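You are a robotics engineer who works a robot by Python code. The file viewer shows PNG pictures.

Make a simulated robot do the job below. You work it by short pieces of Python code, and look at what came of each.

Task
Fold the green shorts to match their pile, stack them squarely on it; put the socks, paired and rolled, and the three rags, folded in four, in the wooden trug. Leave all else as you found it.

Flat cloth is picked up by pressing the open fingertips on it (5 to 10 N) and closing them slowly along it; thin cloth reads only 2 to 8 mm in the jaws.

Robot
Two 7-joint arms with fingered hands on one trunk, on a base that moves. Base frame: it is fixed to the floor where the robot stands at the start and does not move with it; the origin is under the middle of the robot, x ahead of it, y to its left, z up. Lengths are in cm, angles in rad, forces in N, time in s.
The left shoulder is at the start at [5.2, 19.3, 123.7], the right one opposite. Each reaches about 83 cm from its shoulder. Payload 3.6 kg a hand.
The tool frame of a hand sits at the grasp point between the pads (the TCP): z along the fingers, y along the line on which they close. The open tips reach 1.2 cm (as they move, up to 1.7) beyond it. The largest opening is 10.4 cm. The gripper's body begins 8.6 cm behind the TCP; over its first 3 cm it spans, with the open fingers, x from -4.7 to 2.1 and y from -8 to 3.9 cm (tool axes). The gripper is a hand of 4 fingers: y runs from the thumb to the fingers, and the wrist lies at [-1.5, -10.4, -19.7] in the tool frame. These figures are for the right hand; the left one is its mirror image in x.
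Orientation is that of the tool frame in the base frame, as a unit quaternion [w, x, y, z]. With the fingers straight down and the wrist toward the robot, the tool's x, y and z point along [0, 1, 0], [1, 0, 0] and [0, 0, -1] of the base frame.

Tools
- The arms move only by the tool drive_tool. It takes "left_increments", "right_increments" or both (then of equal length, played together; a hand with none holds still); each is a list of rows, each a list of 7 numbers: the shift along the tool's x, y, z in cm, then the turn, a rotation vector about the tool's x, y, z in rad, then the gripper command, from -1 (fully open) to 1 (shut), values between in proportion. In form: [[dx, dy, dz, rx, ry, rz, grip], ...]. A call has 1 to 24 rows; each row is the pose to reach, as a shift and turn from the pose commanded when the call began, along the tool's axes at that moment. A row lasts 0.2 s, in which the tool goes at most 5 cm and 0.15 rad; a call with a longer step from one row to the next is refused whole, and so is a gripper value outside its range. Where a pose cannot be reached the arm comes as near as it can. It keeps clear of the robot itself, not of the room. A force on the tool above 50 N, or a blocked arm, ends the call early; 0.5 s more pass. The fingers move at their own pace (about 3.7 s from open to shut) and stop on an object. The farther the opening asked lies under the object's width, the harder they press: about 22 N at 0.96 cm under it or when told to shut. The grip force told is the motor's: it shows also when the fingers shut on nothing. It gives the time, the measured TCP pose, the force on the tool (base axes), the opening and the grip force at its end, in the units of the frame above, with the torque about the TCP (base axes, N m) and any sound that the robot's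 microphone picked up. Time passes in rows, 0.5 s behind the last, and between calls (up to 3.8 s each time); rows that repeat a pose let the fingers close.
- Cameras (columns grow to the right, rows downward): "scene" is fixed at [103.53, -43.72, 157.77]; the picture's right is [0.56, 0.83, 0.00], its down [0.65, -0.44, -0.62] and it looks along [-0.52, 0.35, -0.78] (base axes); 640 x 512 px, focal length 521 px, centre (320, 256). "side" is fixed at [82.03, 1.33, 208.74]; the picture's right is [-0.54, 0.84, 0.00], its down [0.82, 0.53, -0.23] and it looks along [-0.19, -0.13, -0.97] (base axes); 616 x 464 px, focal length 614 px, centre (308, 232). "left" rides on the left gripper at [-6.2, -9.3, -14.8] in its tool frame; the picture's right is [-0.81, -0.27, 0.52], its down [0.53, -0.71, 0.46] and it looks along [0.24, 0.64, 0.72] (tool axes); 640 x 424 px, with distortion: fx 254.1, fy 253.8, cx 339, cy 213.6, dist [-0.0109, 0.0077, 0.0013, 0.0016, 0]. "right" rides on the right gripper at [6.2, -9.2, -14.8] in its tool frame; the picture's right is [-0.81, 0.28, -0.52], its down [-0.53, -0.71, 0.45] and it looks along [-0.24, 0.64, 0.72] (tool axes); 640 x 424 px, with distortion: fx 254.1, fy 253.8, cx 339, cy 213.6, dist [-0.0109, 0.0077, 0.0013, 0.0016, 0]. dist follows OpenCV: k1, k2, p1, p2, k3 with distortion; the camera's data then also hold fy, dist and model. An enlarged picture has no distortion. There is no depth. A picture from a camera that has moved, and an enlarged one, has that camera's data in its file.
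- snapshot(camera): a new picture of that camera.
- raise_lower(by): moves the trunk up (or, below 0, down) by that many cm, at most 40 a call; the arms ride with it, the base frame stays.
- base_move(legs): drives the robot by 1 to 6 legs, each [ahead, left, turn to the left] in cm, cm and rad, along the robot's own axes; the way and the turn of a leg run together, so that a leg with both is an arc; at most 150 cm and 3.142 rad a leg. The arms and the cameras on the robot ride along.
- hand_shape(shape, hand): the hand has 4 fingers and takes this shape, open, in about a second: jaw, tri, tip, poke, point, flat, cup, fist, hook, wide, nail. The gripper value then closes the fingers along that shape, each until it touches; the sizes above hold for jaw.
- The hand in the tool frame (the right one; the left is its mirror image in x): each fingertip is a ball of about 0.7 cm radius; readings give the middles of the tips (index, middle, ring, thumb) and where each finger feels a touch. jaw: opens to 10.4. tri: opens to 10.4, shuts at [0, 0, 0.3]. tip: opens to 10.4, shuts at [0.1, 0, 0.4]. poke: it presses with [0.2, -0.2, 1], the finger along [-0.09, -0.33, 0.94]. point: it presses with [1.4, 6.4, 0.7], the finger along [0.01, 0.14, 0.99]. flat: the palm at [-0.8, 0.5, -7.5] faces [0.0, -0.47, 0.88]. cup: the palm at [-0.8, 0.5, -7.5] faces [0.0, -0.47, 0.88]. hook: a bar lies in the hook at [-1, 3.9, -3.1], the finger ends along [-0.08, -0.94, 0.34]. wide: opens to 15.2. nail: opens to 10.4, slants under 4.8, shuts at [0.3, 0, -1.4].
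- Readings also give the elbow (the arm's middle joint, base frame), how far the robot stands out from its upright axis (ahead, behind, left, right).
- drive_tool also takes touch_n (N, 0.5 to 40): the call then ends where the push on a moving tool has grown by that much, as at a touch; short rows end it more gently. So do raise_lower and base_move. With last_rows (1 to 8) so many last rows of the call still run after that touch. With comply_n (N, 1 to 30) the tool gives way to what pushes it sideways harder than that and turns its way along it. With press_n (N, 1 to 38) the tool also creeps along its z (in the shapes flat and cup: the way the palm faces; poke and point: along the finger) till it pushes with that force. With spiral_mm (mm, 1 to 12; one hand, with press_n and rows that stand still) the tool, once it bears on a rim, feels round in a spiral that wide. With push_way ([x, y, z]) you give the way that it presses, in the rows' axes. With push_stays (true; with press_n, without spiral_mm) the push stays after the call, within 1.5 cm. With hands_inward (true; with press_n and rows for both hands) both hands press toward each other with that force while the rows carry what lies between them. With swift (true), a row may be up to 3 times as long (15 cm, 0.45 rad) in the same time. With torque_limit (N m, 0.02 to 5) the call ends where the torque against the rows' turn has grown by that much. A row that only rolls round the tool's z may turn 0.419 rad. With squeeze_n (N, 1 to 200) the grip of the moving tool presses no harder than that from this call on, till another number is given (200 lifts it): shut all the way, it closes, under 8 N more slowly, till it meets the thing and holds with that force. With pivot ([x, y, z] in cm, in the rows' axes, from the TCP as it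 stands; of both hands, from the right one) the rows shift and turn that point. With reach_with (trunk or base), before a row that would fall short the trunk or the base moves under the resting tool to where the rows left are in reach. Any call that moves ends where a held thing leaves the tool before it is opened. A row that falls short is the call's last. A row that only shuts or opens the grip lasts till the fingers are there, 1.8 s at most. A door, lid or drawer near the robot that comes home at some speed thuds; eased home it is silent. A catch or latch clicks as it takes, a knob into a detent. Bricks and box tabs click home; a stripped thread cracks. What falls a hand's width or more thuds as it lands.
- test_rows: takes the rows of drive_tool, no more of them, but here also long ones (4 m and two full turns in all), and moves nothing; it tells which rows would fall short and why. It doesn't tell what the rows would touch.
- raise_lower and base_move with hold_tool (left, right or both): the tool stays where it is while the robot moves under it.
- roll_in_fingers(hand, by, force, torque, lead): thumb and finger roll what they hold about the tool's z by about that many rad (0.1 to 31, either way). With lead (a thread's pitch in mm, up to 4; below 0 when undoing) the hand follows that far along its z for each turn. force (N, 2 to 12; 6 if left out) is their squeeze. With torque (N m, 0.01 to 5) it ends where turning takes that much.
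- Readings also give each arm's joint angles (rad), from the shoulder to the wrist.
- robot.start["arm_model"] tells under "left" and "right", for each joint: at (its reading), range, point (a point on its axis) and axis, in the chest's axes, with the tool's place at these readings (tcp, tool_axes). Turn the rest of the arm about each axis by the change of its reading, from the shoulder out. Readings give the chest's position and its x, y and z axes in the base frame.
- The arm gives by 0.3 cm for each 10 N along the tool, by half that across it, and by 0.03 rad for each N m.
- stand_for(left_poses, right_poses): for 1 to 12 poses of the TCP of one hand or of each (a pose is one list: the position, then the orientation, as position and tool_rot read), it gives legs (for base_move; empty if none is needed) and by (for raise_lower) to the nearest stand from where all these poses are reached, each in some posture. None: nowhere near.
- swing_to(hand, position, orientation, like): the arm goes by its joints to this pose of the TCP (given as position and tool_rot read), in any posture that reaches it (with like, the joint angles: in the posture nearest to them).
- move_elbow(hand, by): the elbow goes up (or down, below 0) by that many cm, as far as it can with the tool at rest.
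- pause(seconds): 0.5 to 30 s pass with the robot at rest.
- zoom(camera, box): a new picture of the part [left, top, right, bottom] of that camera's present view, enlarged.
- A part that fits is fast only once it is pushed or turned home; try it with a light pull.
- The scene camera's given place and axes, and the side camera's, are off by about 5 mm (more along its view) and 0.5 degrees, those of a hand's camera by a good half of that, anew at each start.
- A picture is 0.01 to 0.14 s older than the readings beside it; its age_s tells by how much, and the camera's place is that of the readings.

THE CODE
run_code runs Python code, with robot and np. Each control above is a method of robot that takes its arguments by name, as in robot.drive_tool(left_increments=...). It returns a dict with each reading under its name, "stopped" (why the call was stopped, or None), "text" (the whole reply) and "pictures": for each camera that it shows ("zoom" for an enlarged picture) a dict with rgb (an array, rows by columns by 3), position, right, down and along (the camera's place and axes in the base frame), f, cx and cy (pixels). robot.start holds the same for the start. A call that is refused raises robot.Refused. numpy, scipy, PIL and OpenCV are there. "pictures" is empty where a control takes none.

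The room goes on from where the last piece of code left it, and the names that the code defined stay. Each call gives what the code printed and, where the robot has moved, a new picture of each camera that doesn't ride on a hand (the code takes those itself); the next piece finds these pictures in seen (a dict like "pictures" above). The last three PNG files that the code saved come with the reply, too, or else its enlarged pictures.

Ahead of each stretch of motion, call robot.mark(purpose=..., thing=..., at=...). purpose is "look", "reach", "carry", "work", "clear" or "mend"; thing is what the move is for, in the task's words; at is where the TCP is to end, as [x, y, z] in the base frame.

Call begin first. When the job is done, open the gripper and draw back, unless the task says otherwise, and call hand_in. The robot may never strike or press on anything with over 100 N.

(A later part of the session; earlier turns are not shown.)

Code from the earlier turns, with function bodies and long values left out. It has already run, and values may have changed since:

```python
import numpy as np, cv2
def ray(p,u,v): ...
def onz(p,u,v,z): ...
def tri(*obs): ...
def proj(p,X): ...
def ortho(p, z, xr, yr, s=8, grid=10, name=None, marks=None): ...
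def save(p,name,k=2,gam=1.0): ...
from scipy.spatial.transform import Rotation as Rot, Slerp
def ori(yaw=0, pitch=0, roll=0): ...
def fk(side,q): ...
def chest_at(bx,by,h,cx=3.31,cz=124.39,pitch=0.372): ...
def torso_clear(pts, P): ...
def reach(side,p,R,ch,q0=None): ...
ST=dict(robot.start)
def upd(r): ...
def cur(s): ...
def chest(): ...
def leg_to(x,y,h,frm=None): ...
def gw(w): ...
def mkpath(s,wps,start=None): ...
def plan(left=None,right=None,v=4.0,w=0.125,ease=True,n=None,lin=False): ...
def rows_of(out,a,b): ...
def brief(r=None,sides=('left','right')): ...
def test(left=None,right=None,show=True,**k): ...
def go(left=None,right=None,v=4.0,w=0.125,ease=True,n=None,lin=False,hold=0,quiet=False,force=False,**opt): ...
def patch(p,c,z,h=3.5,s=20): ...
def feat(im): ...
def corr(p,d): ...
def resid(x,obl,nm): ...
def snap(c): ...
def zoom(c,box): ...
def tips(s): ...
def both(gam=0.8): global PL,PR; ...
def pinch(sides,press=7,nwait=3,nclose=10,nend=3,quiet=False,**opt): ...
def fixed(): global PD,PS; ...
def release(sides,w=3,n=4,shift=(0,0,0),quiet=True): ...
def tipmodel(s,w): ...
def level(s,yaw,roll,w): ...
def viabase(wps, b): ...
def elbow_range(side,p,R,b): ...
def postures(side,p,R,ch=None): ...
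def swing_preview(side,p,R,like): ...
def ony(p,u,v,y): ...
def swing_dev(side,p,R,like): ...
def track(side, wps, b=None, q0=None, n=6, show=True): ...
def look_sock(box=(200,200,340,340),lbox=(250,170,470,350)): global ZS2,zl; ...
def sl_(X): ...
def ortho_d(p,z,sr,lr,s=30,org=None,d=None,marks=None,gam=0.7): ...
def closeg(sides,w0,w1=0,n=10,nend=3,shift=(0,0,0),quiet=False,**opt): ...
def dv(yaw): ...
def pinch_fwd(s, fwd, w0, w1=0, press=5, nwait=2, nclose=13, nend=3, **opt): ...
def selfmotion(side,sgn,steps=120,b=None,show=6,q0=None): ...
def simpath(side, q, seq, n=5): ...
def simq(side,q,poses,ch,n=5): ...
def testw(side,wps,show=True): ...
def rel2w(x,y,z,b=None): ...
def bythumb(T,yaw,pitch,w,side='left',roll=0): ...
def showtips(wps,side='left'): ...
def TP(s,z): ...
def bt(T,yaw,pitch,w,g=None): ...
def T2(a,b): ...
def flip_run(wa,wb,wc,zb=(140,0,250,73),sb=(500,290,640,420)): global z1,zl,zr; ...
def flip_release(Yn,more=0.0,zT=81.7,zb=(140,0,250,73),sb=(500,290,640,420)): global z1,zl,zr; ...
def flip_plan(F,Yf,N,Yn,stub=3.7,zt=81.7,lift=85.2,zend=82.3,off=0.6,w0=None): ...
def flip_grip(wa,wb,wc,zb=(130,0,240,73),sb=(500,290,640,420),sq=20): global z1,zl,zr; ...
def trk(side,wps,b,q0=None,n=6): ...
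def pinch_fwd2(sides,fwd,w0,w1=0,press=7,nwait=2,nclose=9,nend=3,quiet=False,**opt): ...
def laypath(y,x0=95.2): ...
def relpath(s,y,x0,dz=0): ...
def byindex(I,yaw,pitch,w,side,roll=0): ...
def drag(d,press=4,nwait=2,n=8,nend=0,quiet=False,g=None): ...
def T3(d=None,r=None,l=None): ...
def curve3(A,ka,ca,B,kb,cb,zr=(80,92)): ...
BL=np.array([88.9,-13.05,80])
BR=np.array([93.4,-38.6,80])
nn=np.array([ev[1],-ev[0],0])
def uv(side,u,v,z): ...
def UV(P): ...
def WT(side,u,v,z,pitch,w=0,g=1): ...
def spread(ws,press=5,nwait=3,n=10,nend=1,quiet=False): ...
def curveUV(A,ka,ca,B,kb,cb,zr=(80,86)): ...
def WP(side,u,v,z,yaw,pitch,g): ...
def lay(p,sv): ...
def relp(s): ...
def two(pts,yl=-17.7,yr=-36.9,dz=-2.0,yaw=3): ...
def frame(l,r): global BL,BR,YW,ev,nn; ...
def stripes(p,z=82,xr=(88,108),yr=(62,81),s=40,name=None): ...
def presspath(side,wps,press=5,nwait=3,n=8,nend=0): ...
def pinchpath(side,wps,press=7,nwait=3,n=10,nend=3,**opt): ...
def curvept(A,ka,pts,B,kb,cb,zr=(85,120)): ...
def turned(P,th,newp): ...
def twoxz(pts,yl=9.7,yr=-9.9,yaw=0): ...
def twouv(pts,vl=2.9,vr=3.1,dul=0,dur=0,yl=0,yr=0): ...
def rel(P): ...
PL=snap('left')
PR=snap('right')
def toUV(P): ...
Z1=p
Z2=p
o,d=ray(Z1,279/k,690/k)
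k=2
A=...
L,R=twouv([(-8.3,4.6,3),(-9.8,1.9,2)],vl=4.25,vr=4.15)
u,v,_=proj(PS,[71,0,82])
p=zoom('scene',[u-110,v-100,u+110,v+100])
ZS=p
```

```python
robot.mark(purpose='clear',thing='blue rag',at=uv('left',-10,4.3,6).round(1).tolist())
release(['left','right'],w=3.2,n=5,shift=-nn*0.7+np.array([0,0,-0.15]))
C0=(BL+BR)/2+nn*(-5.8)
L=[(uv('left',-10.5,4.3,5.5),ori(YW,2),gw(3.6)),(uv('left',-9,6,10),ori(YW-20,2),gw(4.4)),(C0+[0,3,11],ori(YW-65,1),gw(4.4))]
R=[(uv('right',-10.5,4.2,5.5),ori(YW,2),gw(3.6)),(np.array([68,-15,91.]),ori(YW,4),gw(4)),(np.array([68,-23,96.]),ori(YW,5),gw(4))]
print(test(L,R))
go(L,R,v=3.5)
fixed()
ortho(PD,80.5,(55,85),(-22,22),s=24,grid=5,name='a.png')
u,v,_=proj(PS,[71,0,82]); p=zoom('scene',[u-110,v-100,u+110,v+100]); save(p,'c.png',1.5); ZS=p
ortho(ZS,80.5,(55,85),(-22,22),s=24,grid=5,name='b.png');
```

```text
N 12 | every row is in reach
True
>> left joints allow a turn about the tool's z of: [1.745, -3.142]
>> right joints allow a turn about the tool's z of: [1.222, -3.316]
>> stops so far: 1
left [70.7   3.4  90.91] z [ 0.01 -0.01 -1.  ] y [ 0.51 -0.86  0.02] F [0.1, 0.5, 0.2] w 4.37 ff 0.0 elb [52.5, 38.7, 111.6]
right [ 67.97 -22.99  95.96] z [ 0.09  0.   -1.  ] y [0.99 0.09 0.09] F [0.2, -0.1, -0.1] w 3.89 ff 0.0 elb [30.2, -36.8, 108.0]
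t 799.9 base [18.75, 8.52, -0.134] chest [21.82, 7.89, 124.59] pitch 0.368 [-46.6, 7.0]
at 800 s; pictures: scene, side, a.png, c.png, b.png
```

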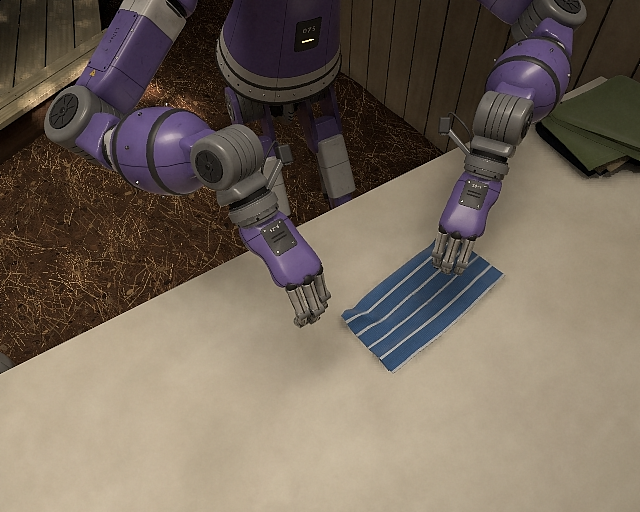

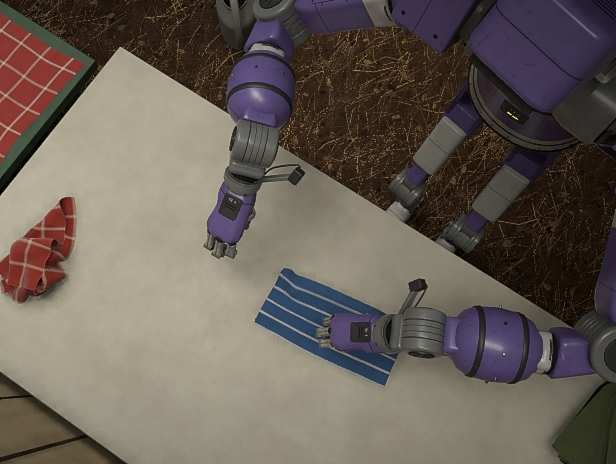

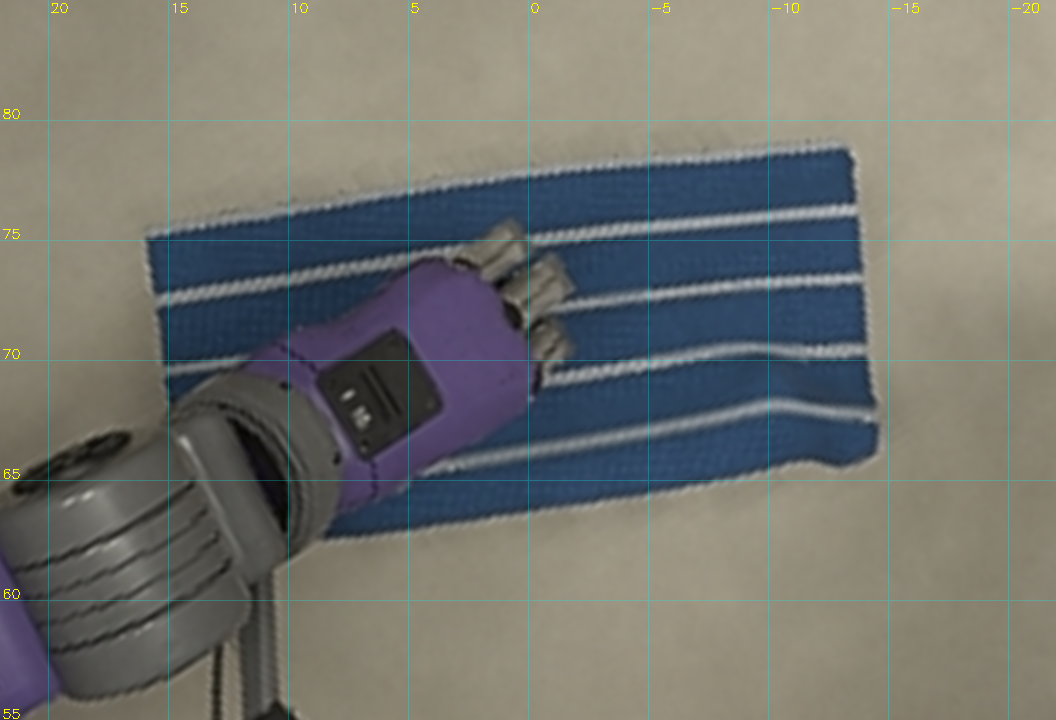

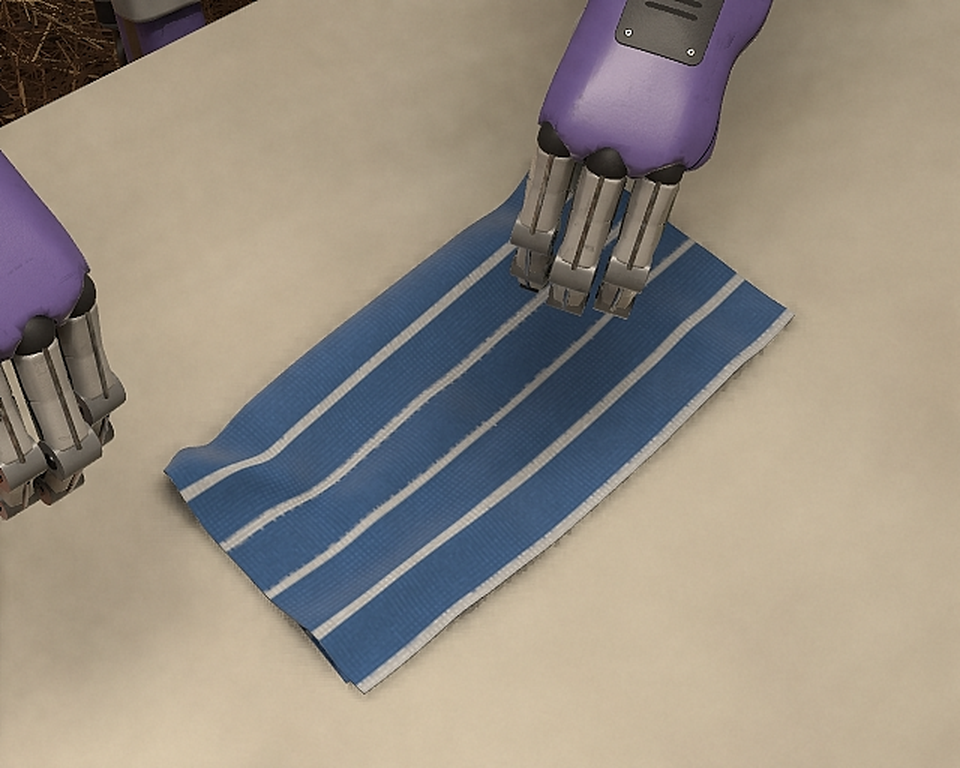

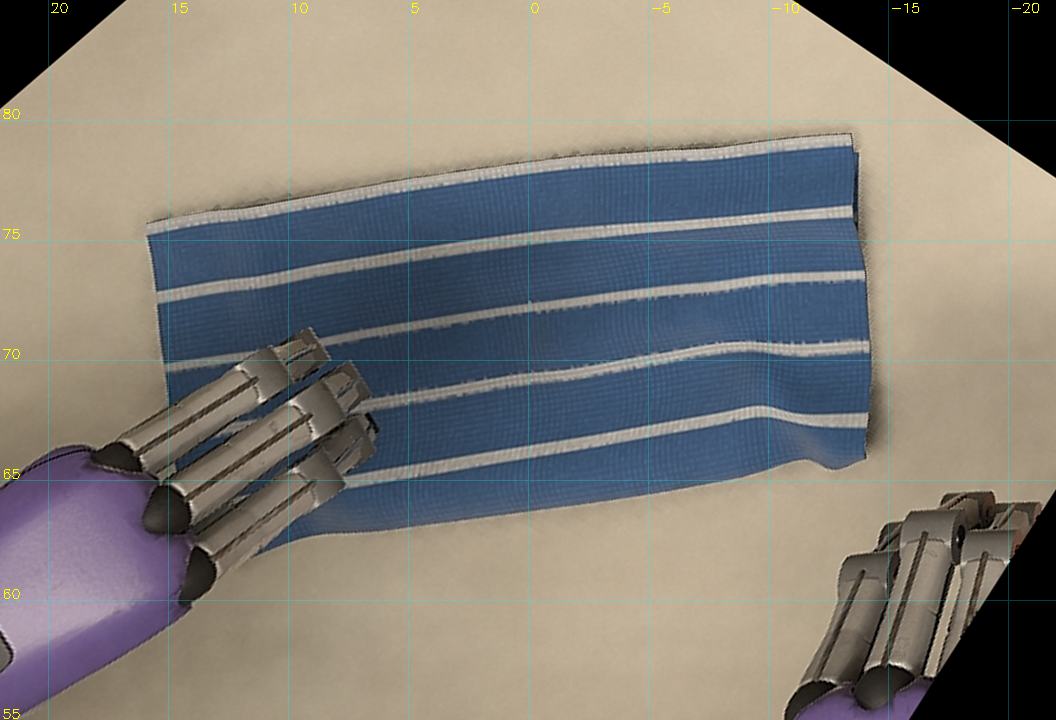

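```python
P=np.array([70.85,0.28,81.75]); Ro=ori(-83,0.5)
robot.mark(purpose='reach',thing='blue rag',at=P.tolist())
go([(P+[0,0.6,4],ori(-80,0.5),gw(4.4)),(P,Ro,gw(4.4))],v=2.5)
robot.mark(purpose='work',thing='blue rag',at=P.tolist())
pinch(['left'],press=8,squeeze_n=17)
both()
u,v,_=proj(PS,[71,0,82]); p=zoom('scene',[u-110,v-100,u+110,v+100]); save(p,'c.png',1.5); ZS=p
```

```text
>> left joints allow a turn about the tool's z of: [0.698, -2.793]
>> stops so far: 1
left [70.87  0.18 81.82] z [ 0.   -0.01 -1.  ] y [ 0.12 -0.99  0.01] F [-0.1, 0.5, 0.0] w 4.37 ff 0.0 elb [52.8, 32.3, 108.3]
t 801.5 base [18.75, 8.52, -0.134] chest [21.8, 7.89, 124.66] pitch 0.366 [-46.6, 7.0]
>> left_mean force: [0.12, -0.13, 7.1]
>> right_mean force: [0.2, -0.18, -0.04]
>> left joints allow a turn about the tool's z of: [0.698, -2.793]
>> stops so far: 1
left [ 7.094e+01 -2.000e-02  8.118e+01] z [ 0.   -0.02 -1.  ] y [ 0.12 -0.99  0.02] F [1.4, -0.7, 8.4] w 1.21 ff 17.5 elb [52.6, 31.9, 107.9]
t 806.2 base [18.75, 8.52, -0.134] chest [21.74, 7.89, 124.66] pitch 0.366 [-46.6, 7.0]
at 806 s; pictures: scene, side, a.png, b.png, c.png
```

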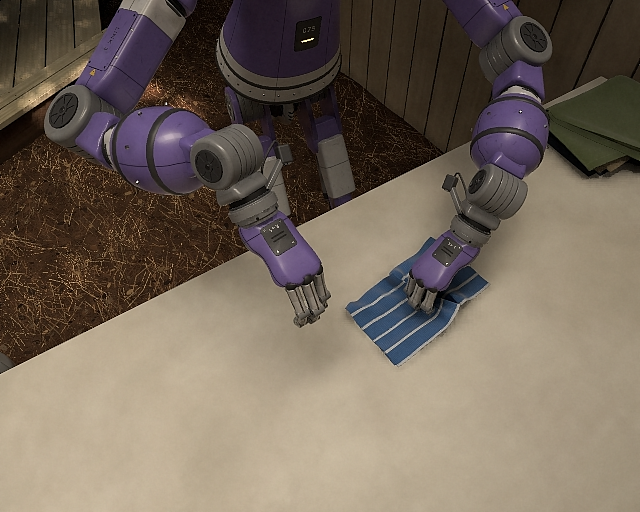

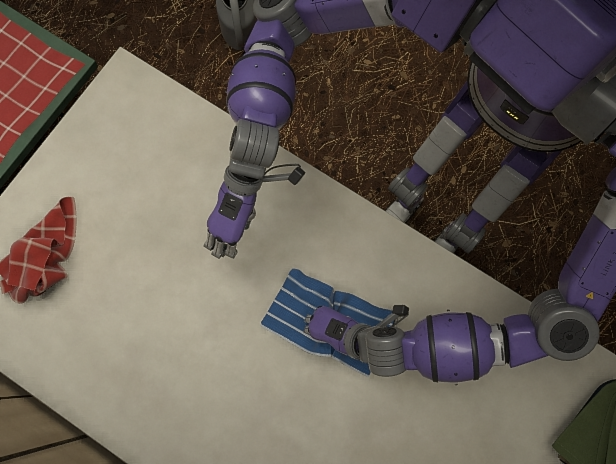

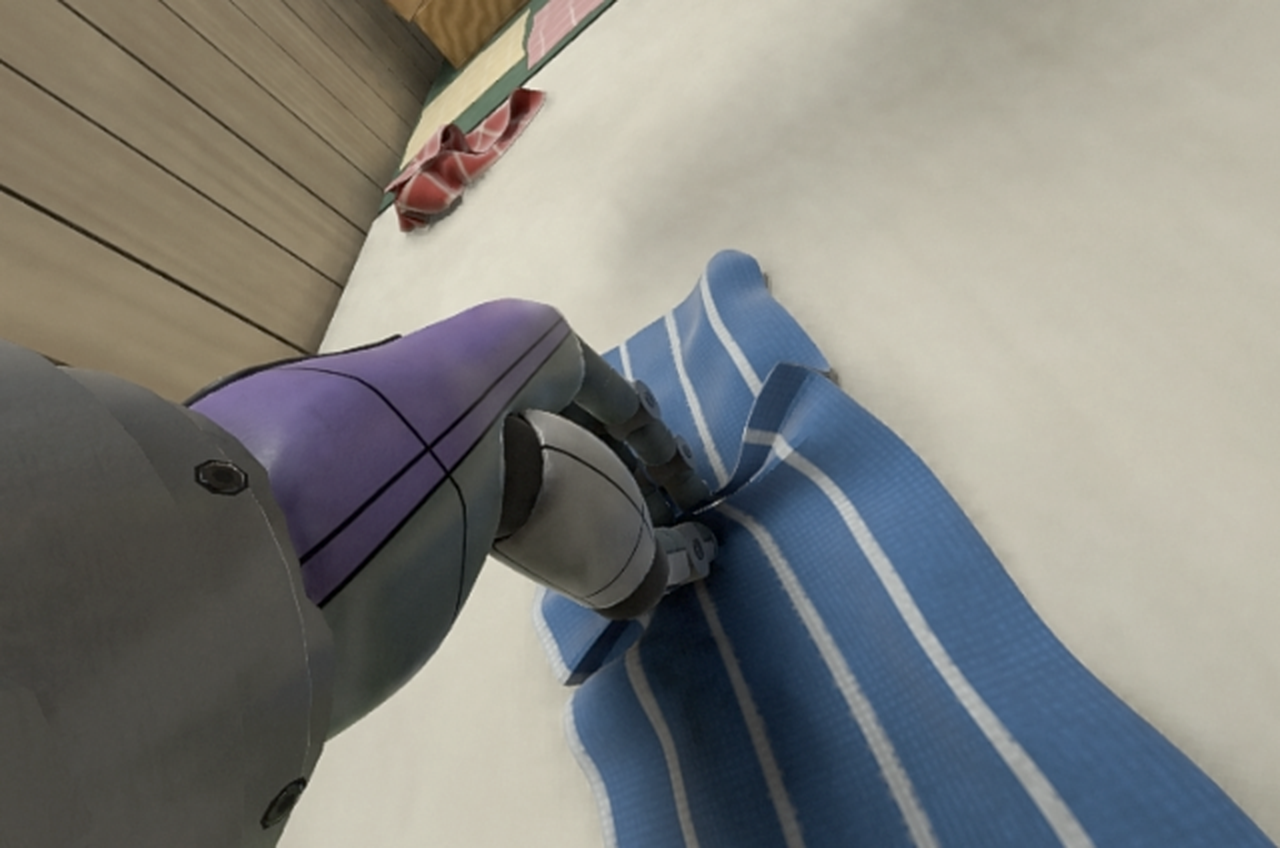

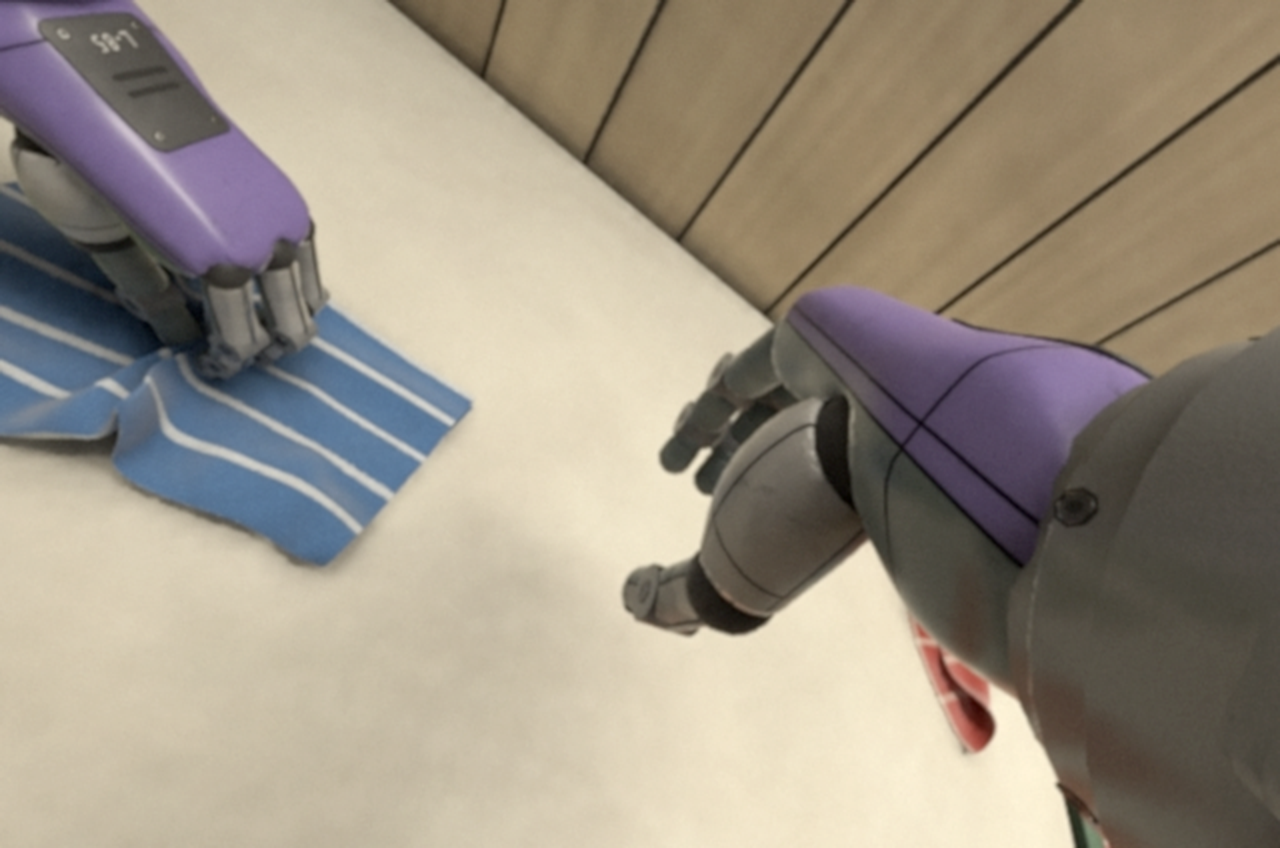

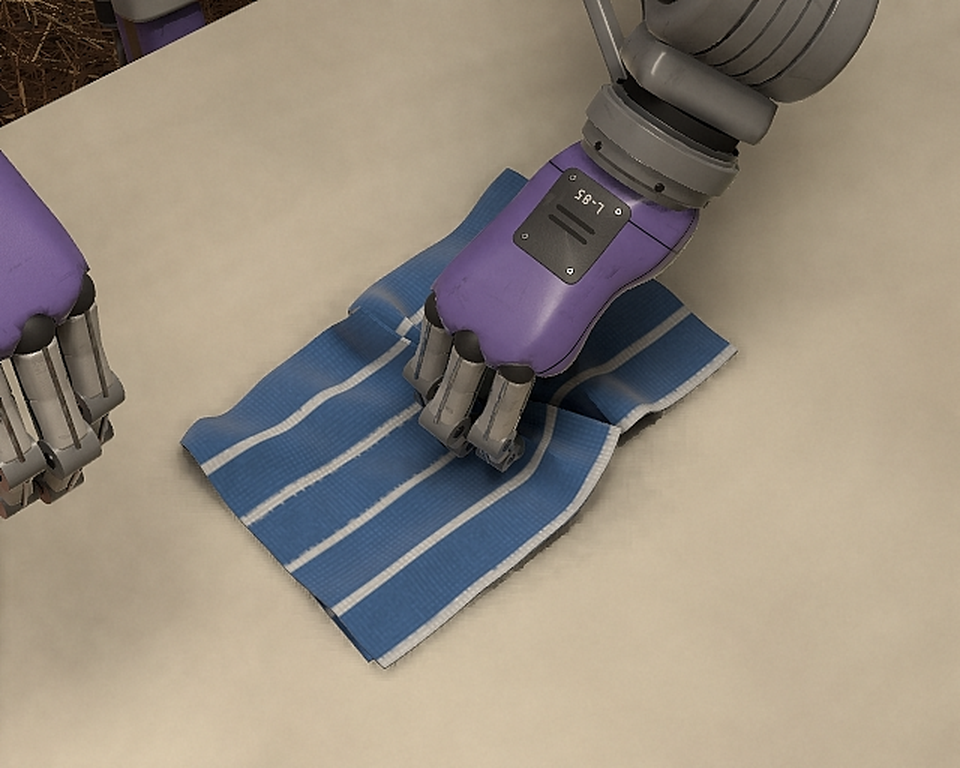

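```python
for nm,q in [('R hem',(385,668)),('R fold',(181,442)),('L hem',(738,350)),('L fold',(508,168)),('ridge hem',(615,430)),('ridge fold',(362,310))]:
    print(nm,onz(ZS,q[0]/1.5,q[1]/1.5,80.5).round(1))
p0=cur('left')[0]
robot.mark(purpose='work',thing='blue rag',at=[71,0.5,99])
go([(np.array([70.9,0.3,86]),ori(-83,0.5),1),(np.array([70.9,0.6,93]),ori(-83,0),1),(np.array([71,1,99.5]),ori(-83,0),1)],v=2.5)
both()
u,v,_=proj(PS,[71,0,91]); p=zoom('scene',[u-90,v-80,u+90,v+80]); save(p,'c.png',1.5); ZS=p
```

```text
R hem [ 79.1 -12.   80.5]
R fold [ 65.2 -12.5  80.5]
L hem [75.7 12.2 80.5]
L fold [61.1 10.8 80.5]
ridge hem [75.7  4.3 80.5]
ridge fold [64.  -1.  80.5]
>> left joints allow a turn about the tool's z of: [1.222, -3.491]
>> stops so far: 1
left [70.92  1.06 99.04] z [-0.    0.01 -1.  ] y [ 0.12 -0.99 -0.01] F [0.0, 0.4, -0.2] w 0.88 ff 16.8 elb [55.3, 35.5, 115.8]
t 808.5 base [18.75, 8.52, -0.134] chest [21.84, 7.9, 124.54] pitch 0.369 [-46.6, 7.0]
at 810 s; pictures: scene, side, a.png, b.png, c.png
```

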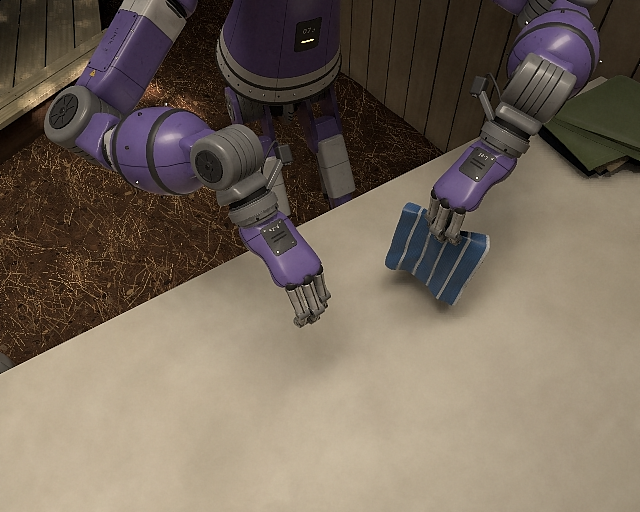

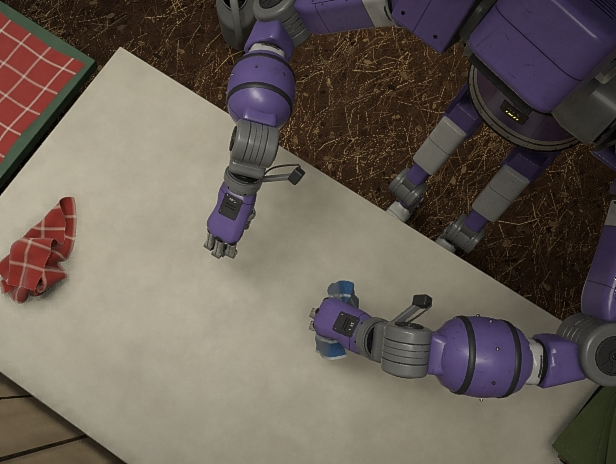

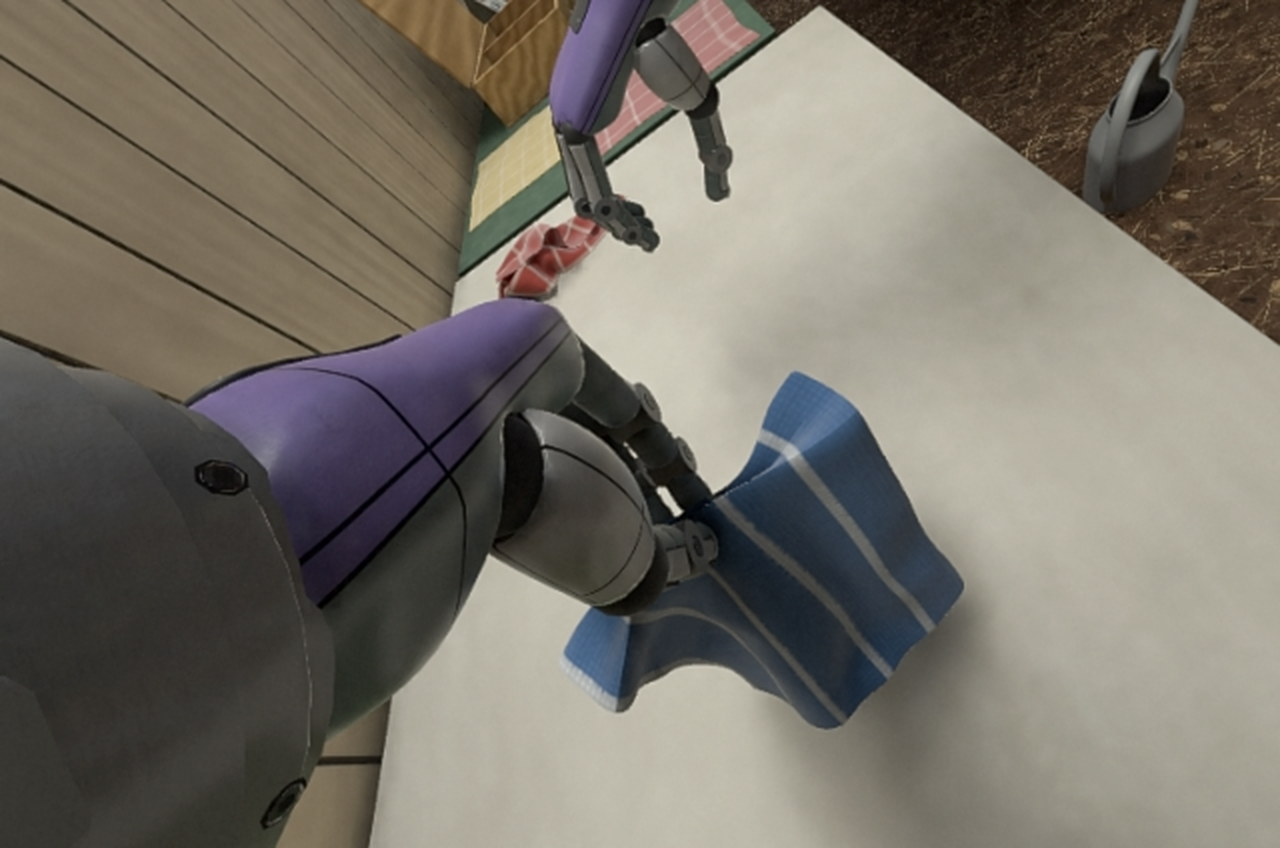

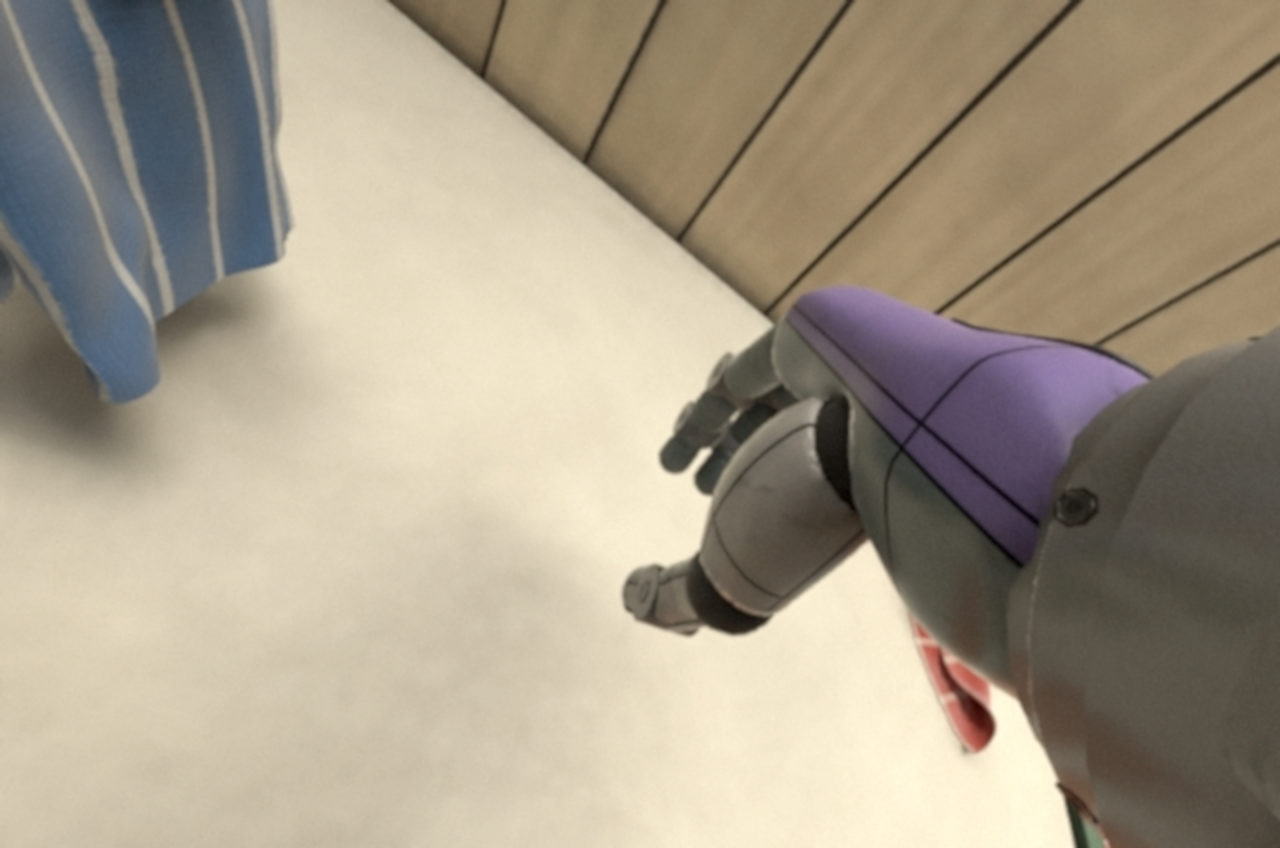

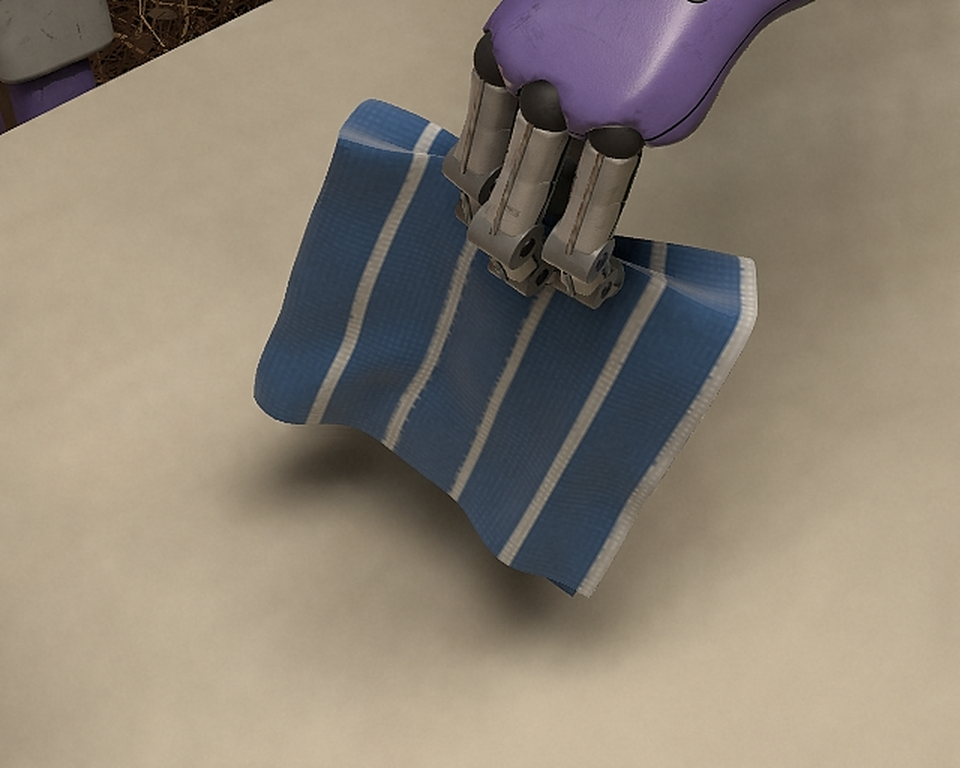

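```python
b0=(33.1,8.2,-0.148); b1=ST['robot x, y, heading']
def rebase(P,R,b0,b1):
    Rz=Rot.from_euler('z',b1[2]-b0[2]); return Rz.apply(np.array(P,float)-[b0[0],b0[1],0])+[b1[0],b1[1],0], Rz*R
Lp,Lr=rebase((80.5,37,107.3),ori(-2,-8),b0,b1); Rp,Rr=rebase((93,10.5,98.5),ori(55,5),b0,b1)
print(Lp,Rp)
L=[(np.array([70,12,103.5]),ori(-55,-3),1),(np.array([68,26,106.3]),ori(-25,-6),1),(Lp,Lr,1)]
R=[(np.array([71,-14,97.]),ori(20,5),gw(4)),(np.array([75,-1,98.]),ori(40,5),gw(4)),(Rp,Rr,gw(4))]
print(test(L,R))
print(leg_to(33.9,40.7,-0.148))
```

```text
[ 65.74216805  37.98075597 107.3       ] [78.61193095 11.65834721 98.5       ]
N 13 | every row is in reach
True
[10.477375999478873, 33.99000081285783, -0.013999999999999985]
at 811 s; pictures: scene, side
```

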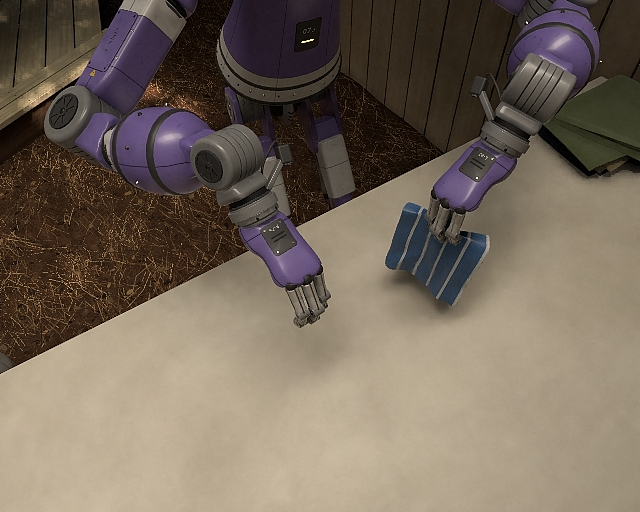

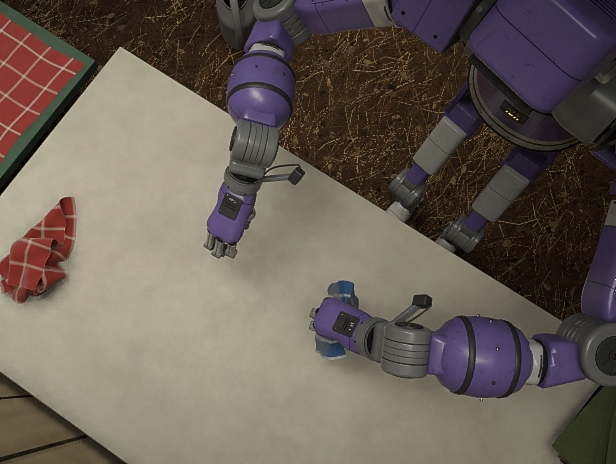

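```python
robot.mark(purpose='carry',thing='blue rag',at=[81.3,69.5,107.3])
go(L,R,v=3.6,w=0.11)
r=upd(robot.base_move(legs=[leg_to(33.9,40.7,-0.148)])); brief(r,('left','right'))
both()
```

```text
>> left joints allow a turn about the tool's z of: [3.316, -2.443]
>> right joints allow a turn about the tool's z of: [1.92, -0.524]
>> stops so far: 1
left [ 65.79  37.97 107.41] z [-0.14  0.01 -0.99] y [ 0.99 -0.02 -0.14] F [0.3, 0.4, 0.0] w 0.83 ff 17.2 elb [35.4, 56.7, 123.8]
right [78.59 11.63 98.67] z [ 0.05  0.07 -1.  ] y [0.56 0.82 0.09] F [0.2, -0.3, -0.3] w 3.89 ff 0.0 elb [49.3, -14.6, 110.8]
t 814.3 base [18.75, 8.51, -0.134] chest [21.78, 7.88, 124.7] pitch 0.365 [-46.6, 7.0]
>> stops so far: 1
left [ 81.4   70.29 107.34] z [-0.13  0.01 -0.99] y [ 0.99 -0.03 -0.13] F [0.2, 0.4, -0.3] w 0.83 ff 16.8 elb [51.0, 89.2, 123.9]
right [93.98 43.87 98.66] z [ 0.05  0.07 -1.  ] y [0.57 0.82 0.09] F [0.0, -0.2, -0.2] w 3.89 ff 0.1 elb [64.5, 17.8, 110.8]
t 817.8 base [33.86, 40.72, -0.141] chest [37.14, 40.54, 124.7] pitch 0.365 [-46.7, 6.9]
at 818 s; pictures: scene, side, a.png, b.png
```

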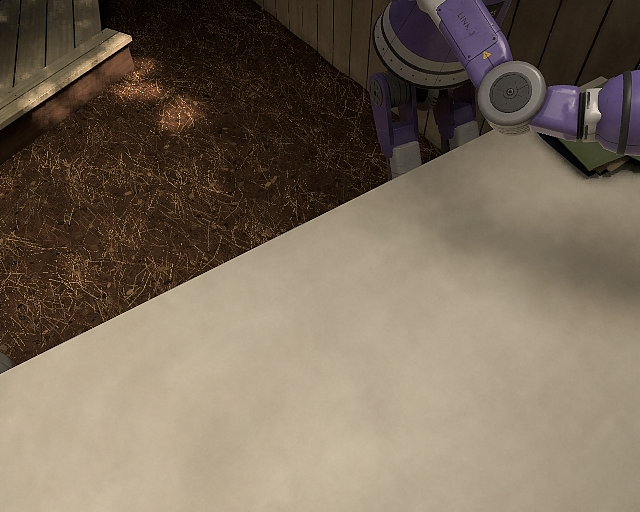

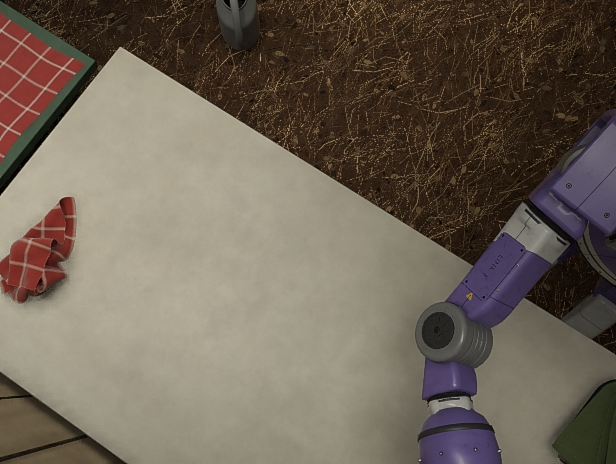

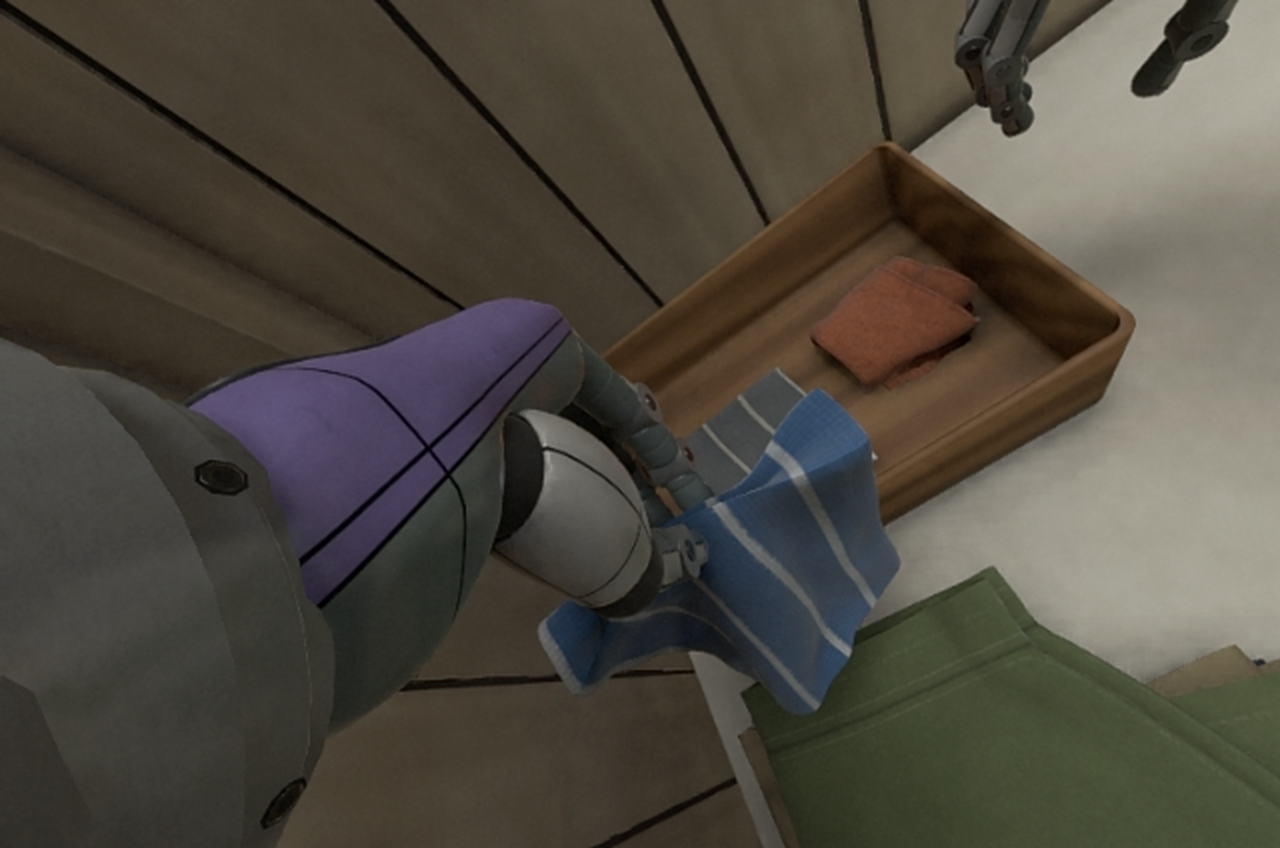

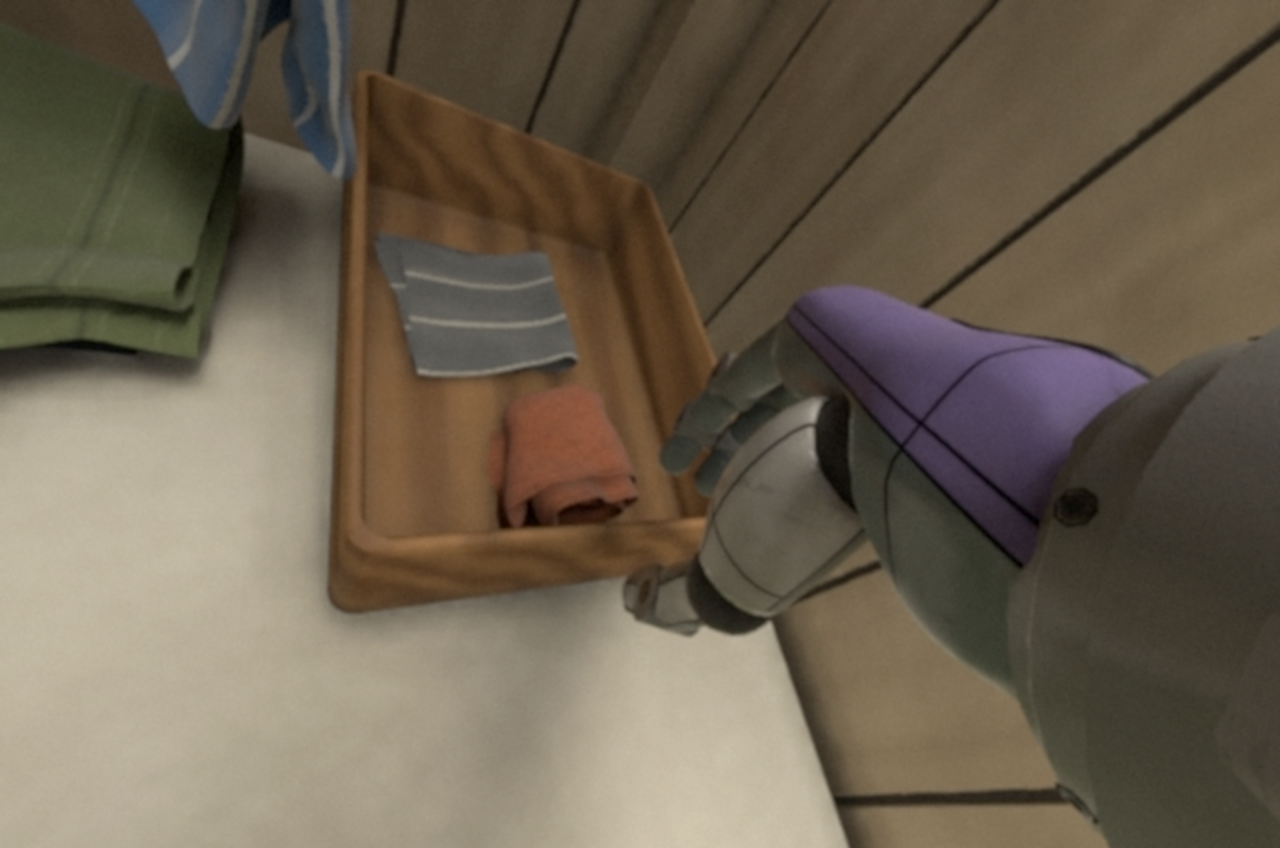

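```python
print(tri((PL,898/2,565/2),(PR,215/2,127/2)))
for y in (62,63,64,65):
    o,d=ray(PR,340/2,178/2); print((o+d*(y-o[1])/d[1]).round(1))
Y0=70.3
def W(x,z,p,y=None,yaw=2): return (np.array([x,Y0 if y is None else y,z]),ori(yaw,p),1)
wp=[W(79.8,103.7,-10),W(81.5,100.9,-12),W(86.5,99.9,-16)]
print(test(wp))
```

```text
(array([79.24, 65.1 , 93.7 ]), [0.09, 0.09])
[83.7 62.  95.2]
[83.7 63.  94.5]
[83.8 64.  93.8]
[83.8 65.  93. ]
N 4 | every row is in reach
True
at 820 s; pictures: scene, side
```

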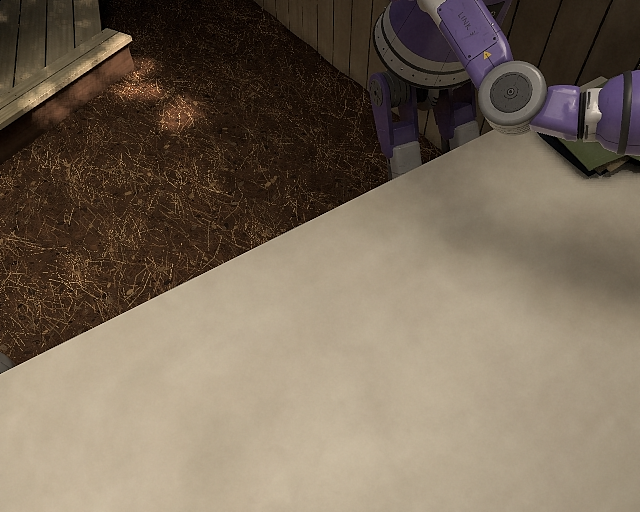

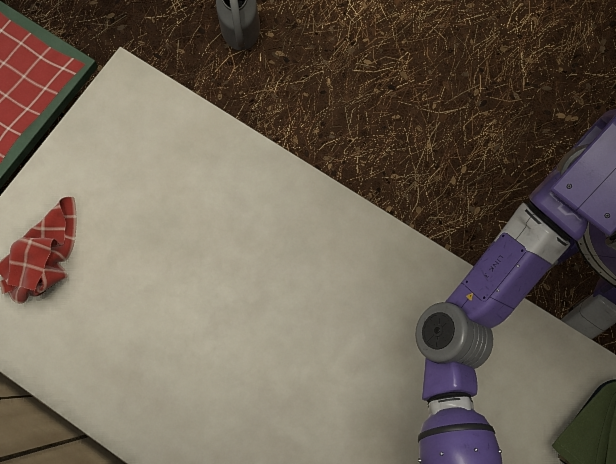

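```python
wp=[W(79.8,103.7,-10),W(81.5,100.9,-12),W(87,99.9,-16),W(92,96.8,-20),W(94.6,92.3,-20),W(95.5,88.6,-18)]
robot.mark(purpose='carry',thing='blue rag',at=[95.5,70.3,88.6])
go(wp,v=2.0)
both()
p=zoom('right',[150,20,350,220]); save(p,'c.png',1.6,0.7); ZR=p
```

```text
>> left joints allow a turn about the tool's z of: [0.873, -1.396]
>> stops so far: 1
left [95.46 70.21 88.69] z [-0.31 -0.01 -0.95] y [ 0.95  0.03 -0.31] F [0.5, 0.3, 0.0] w 0.81 ff 17.2 elb [64.2, 79.4, 115.5]
t 823.3 base [33.84, 40.68, -0.141] chest [37.13, 40.43, 124.66] pitch 0.366 [-46.7, 6.9]
at 823 s; pictures: scene, side, a.png, b.png, c.png
```

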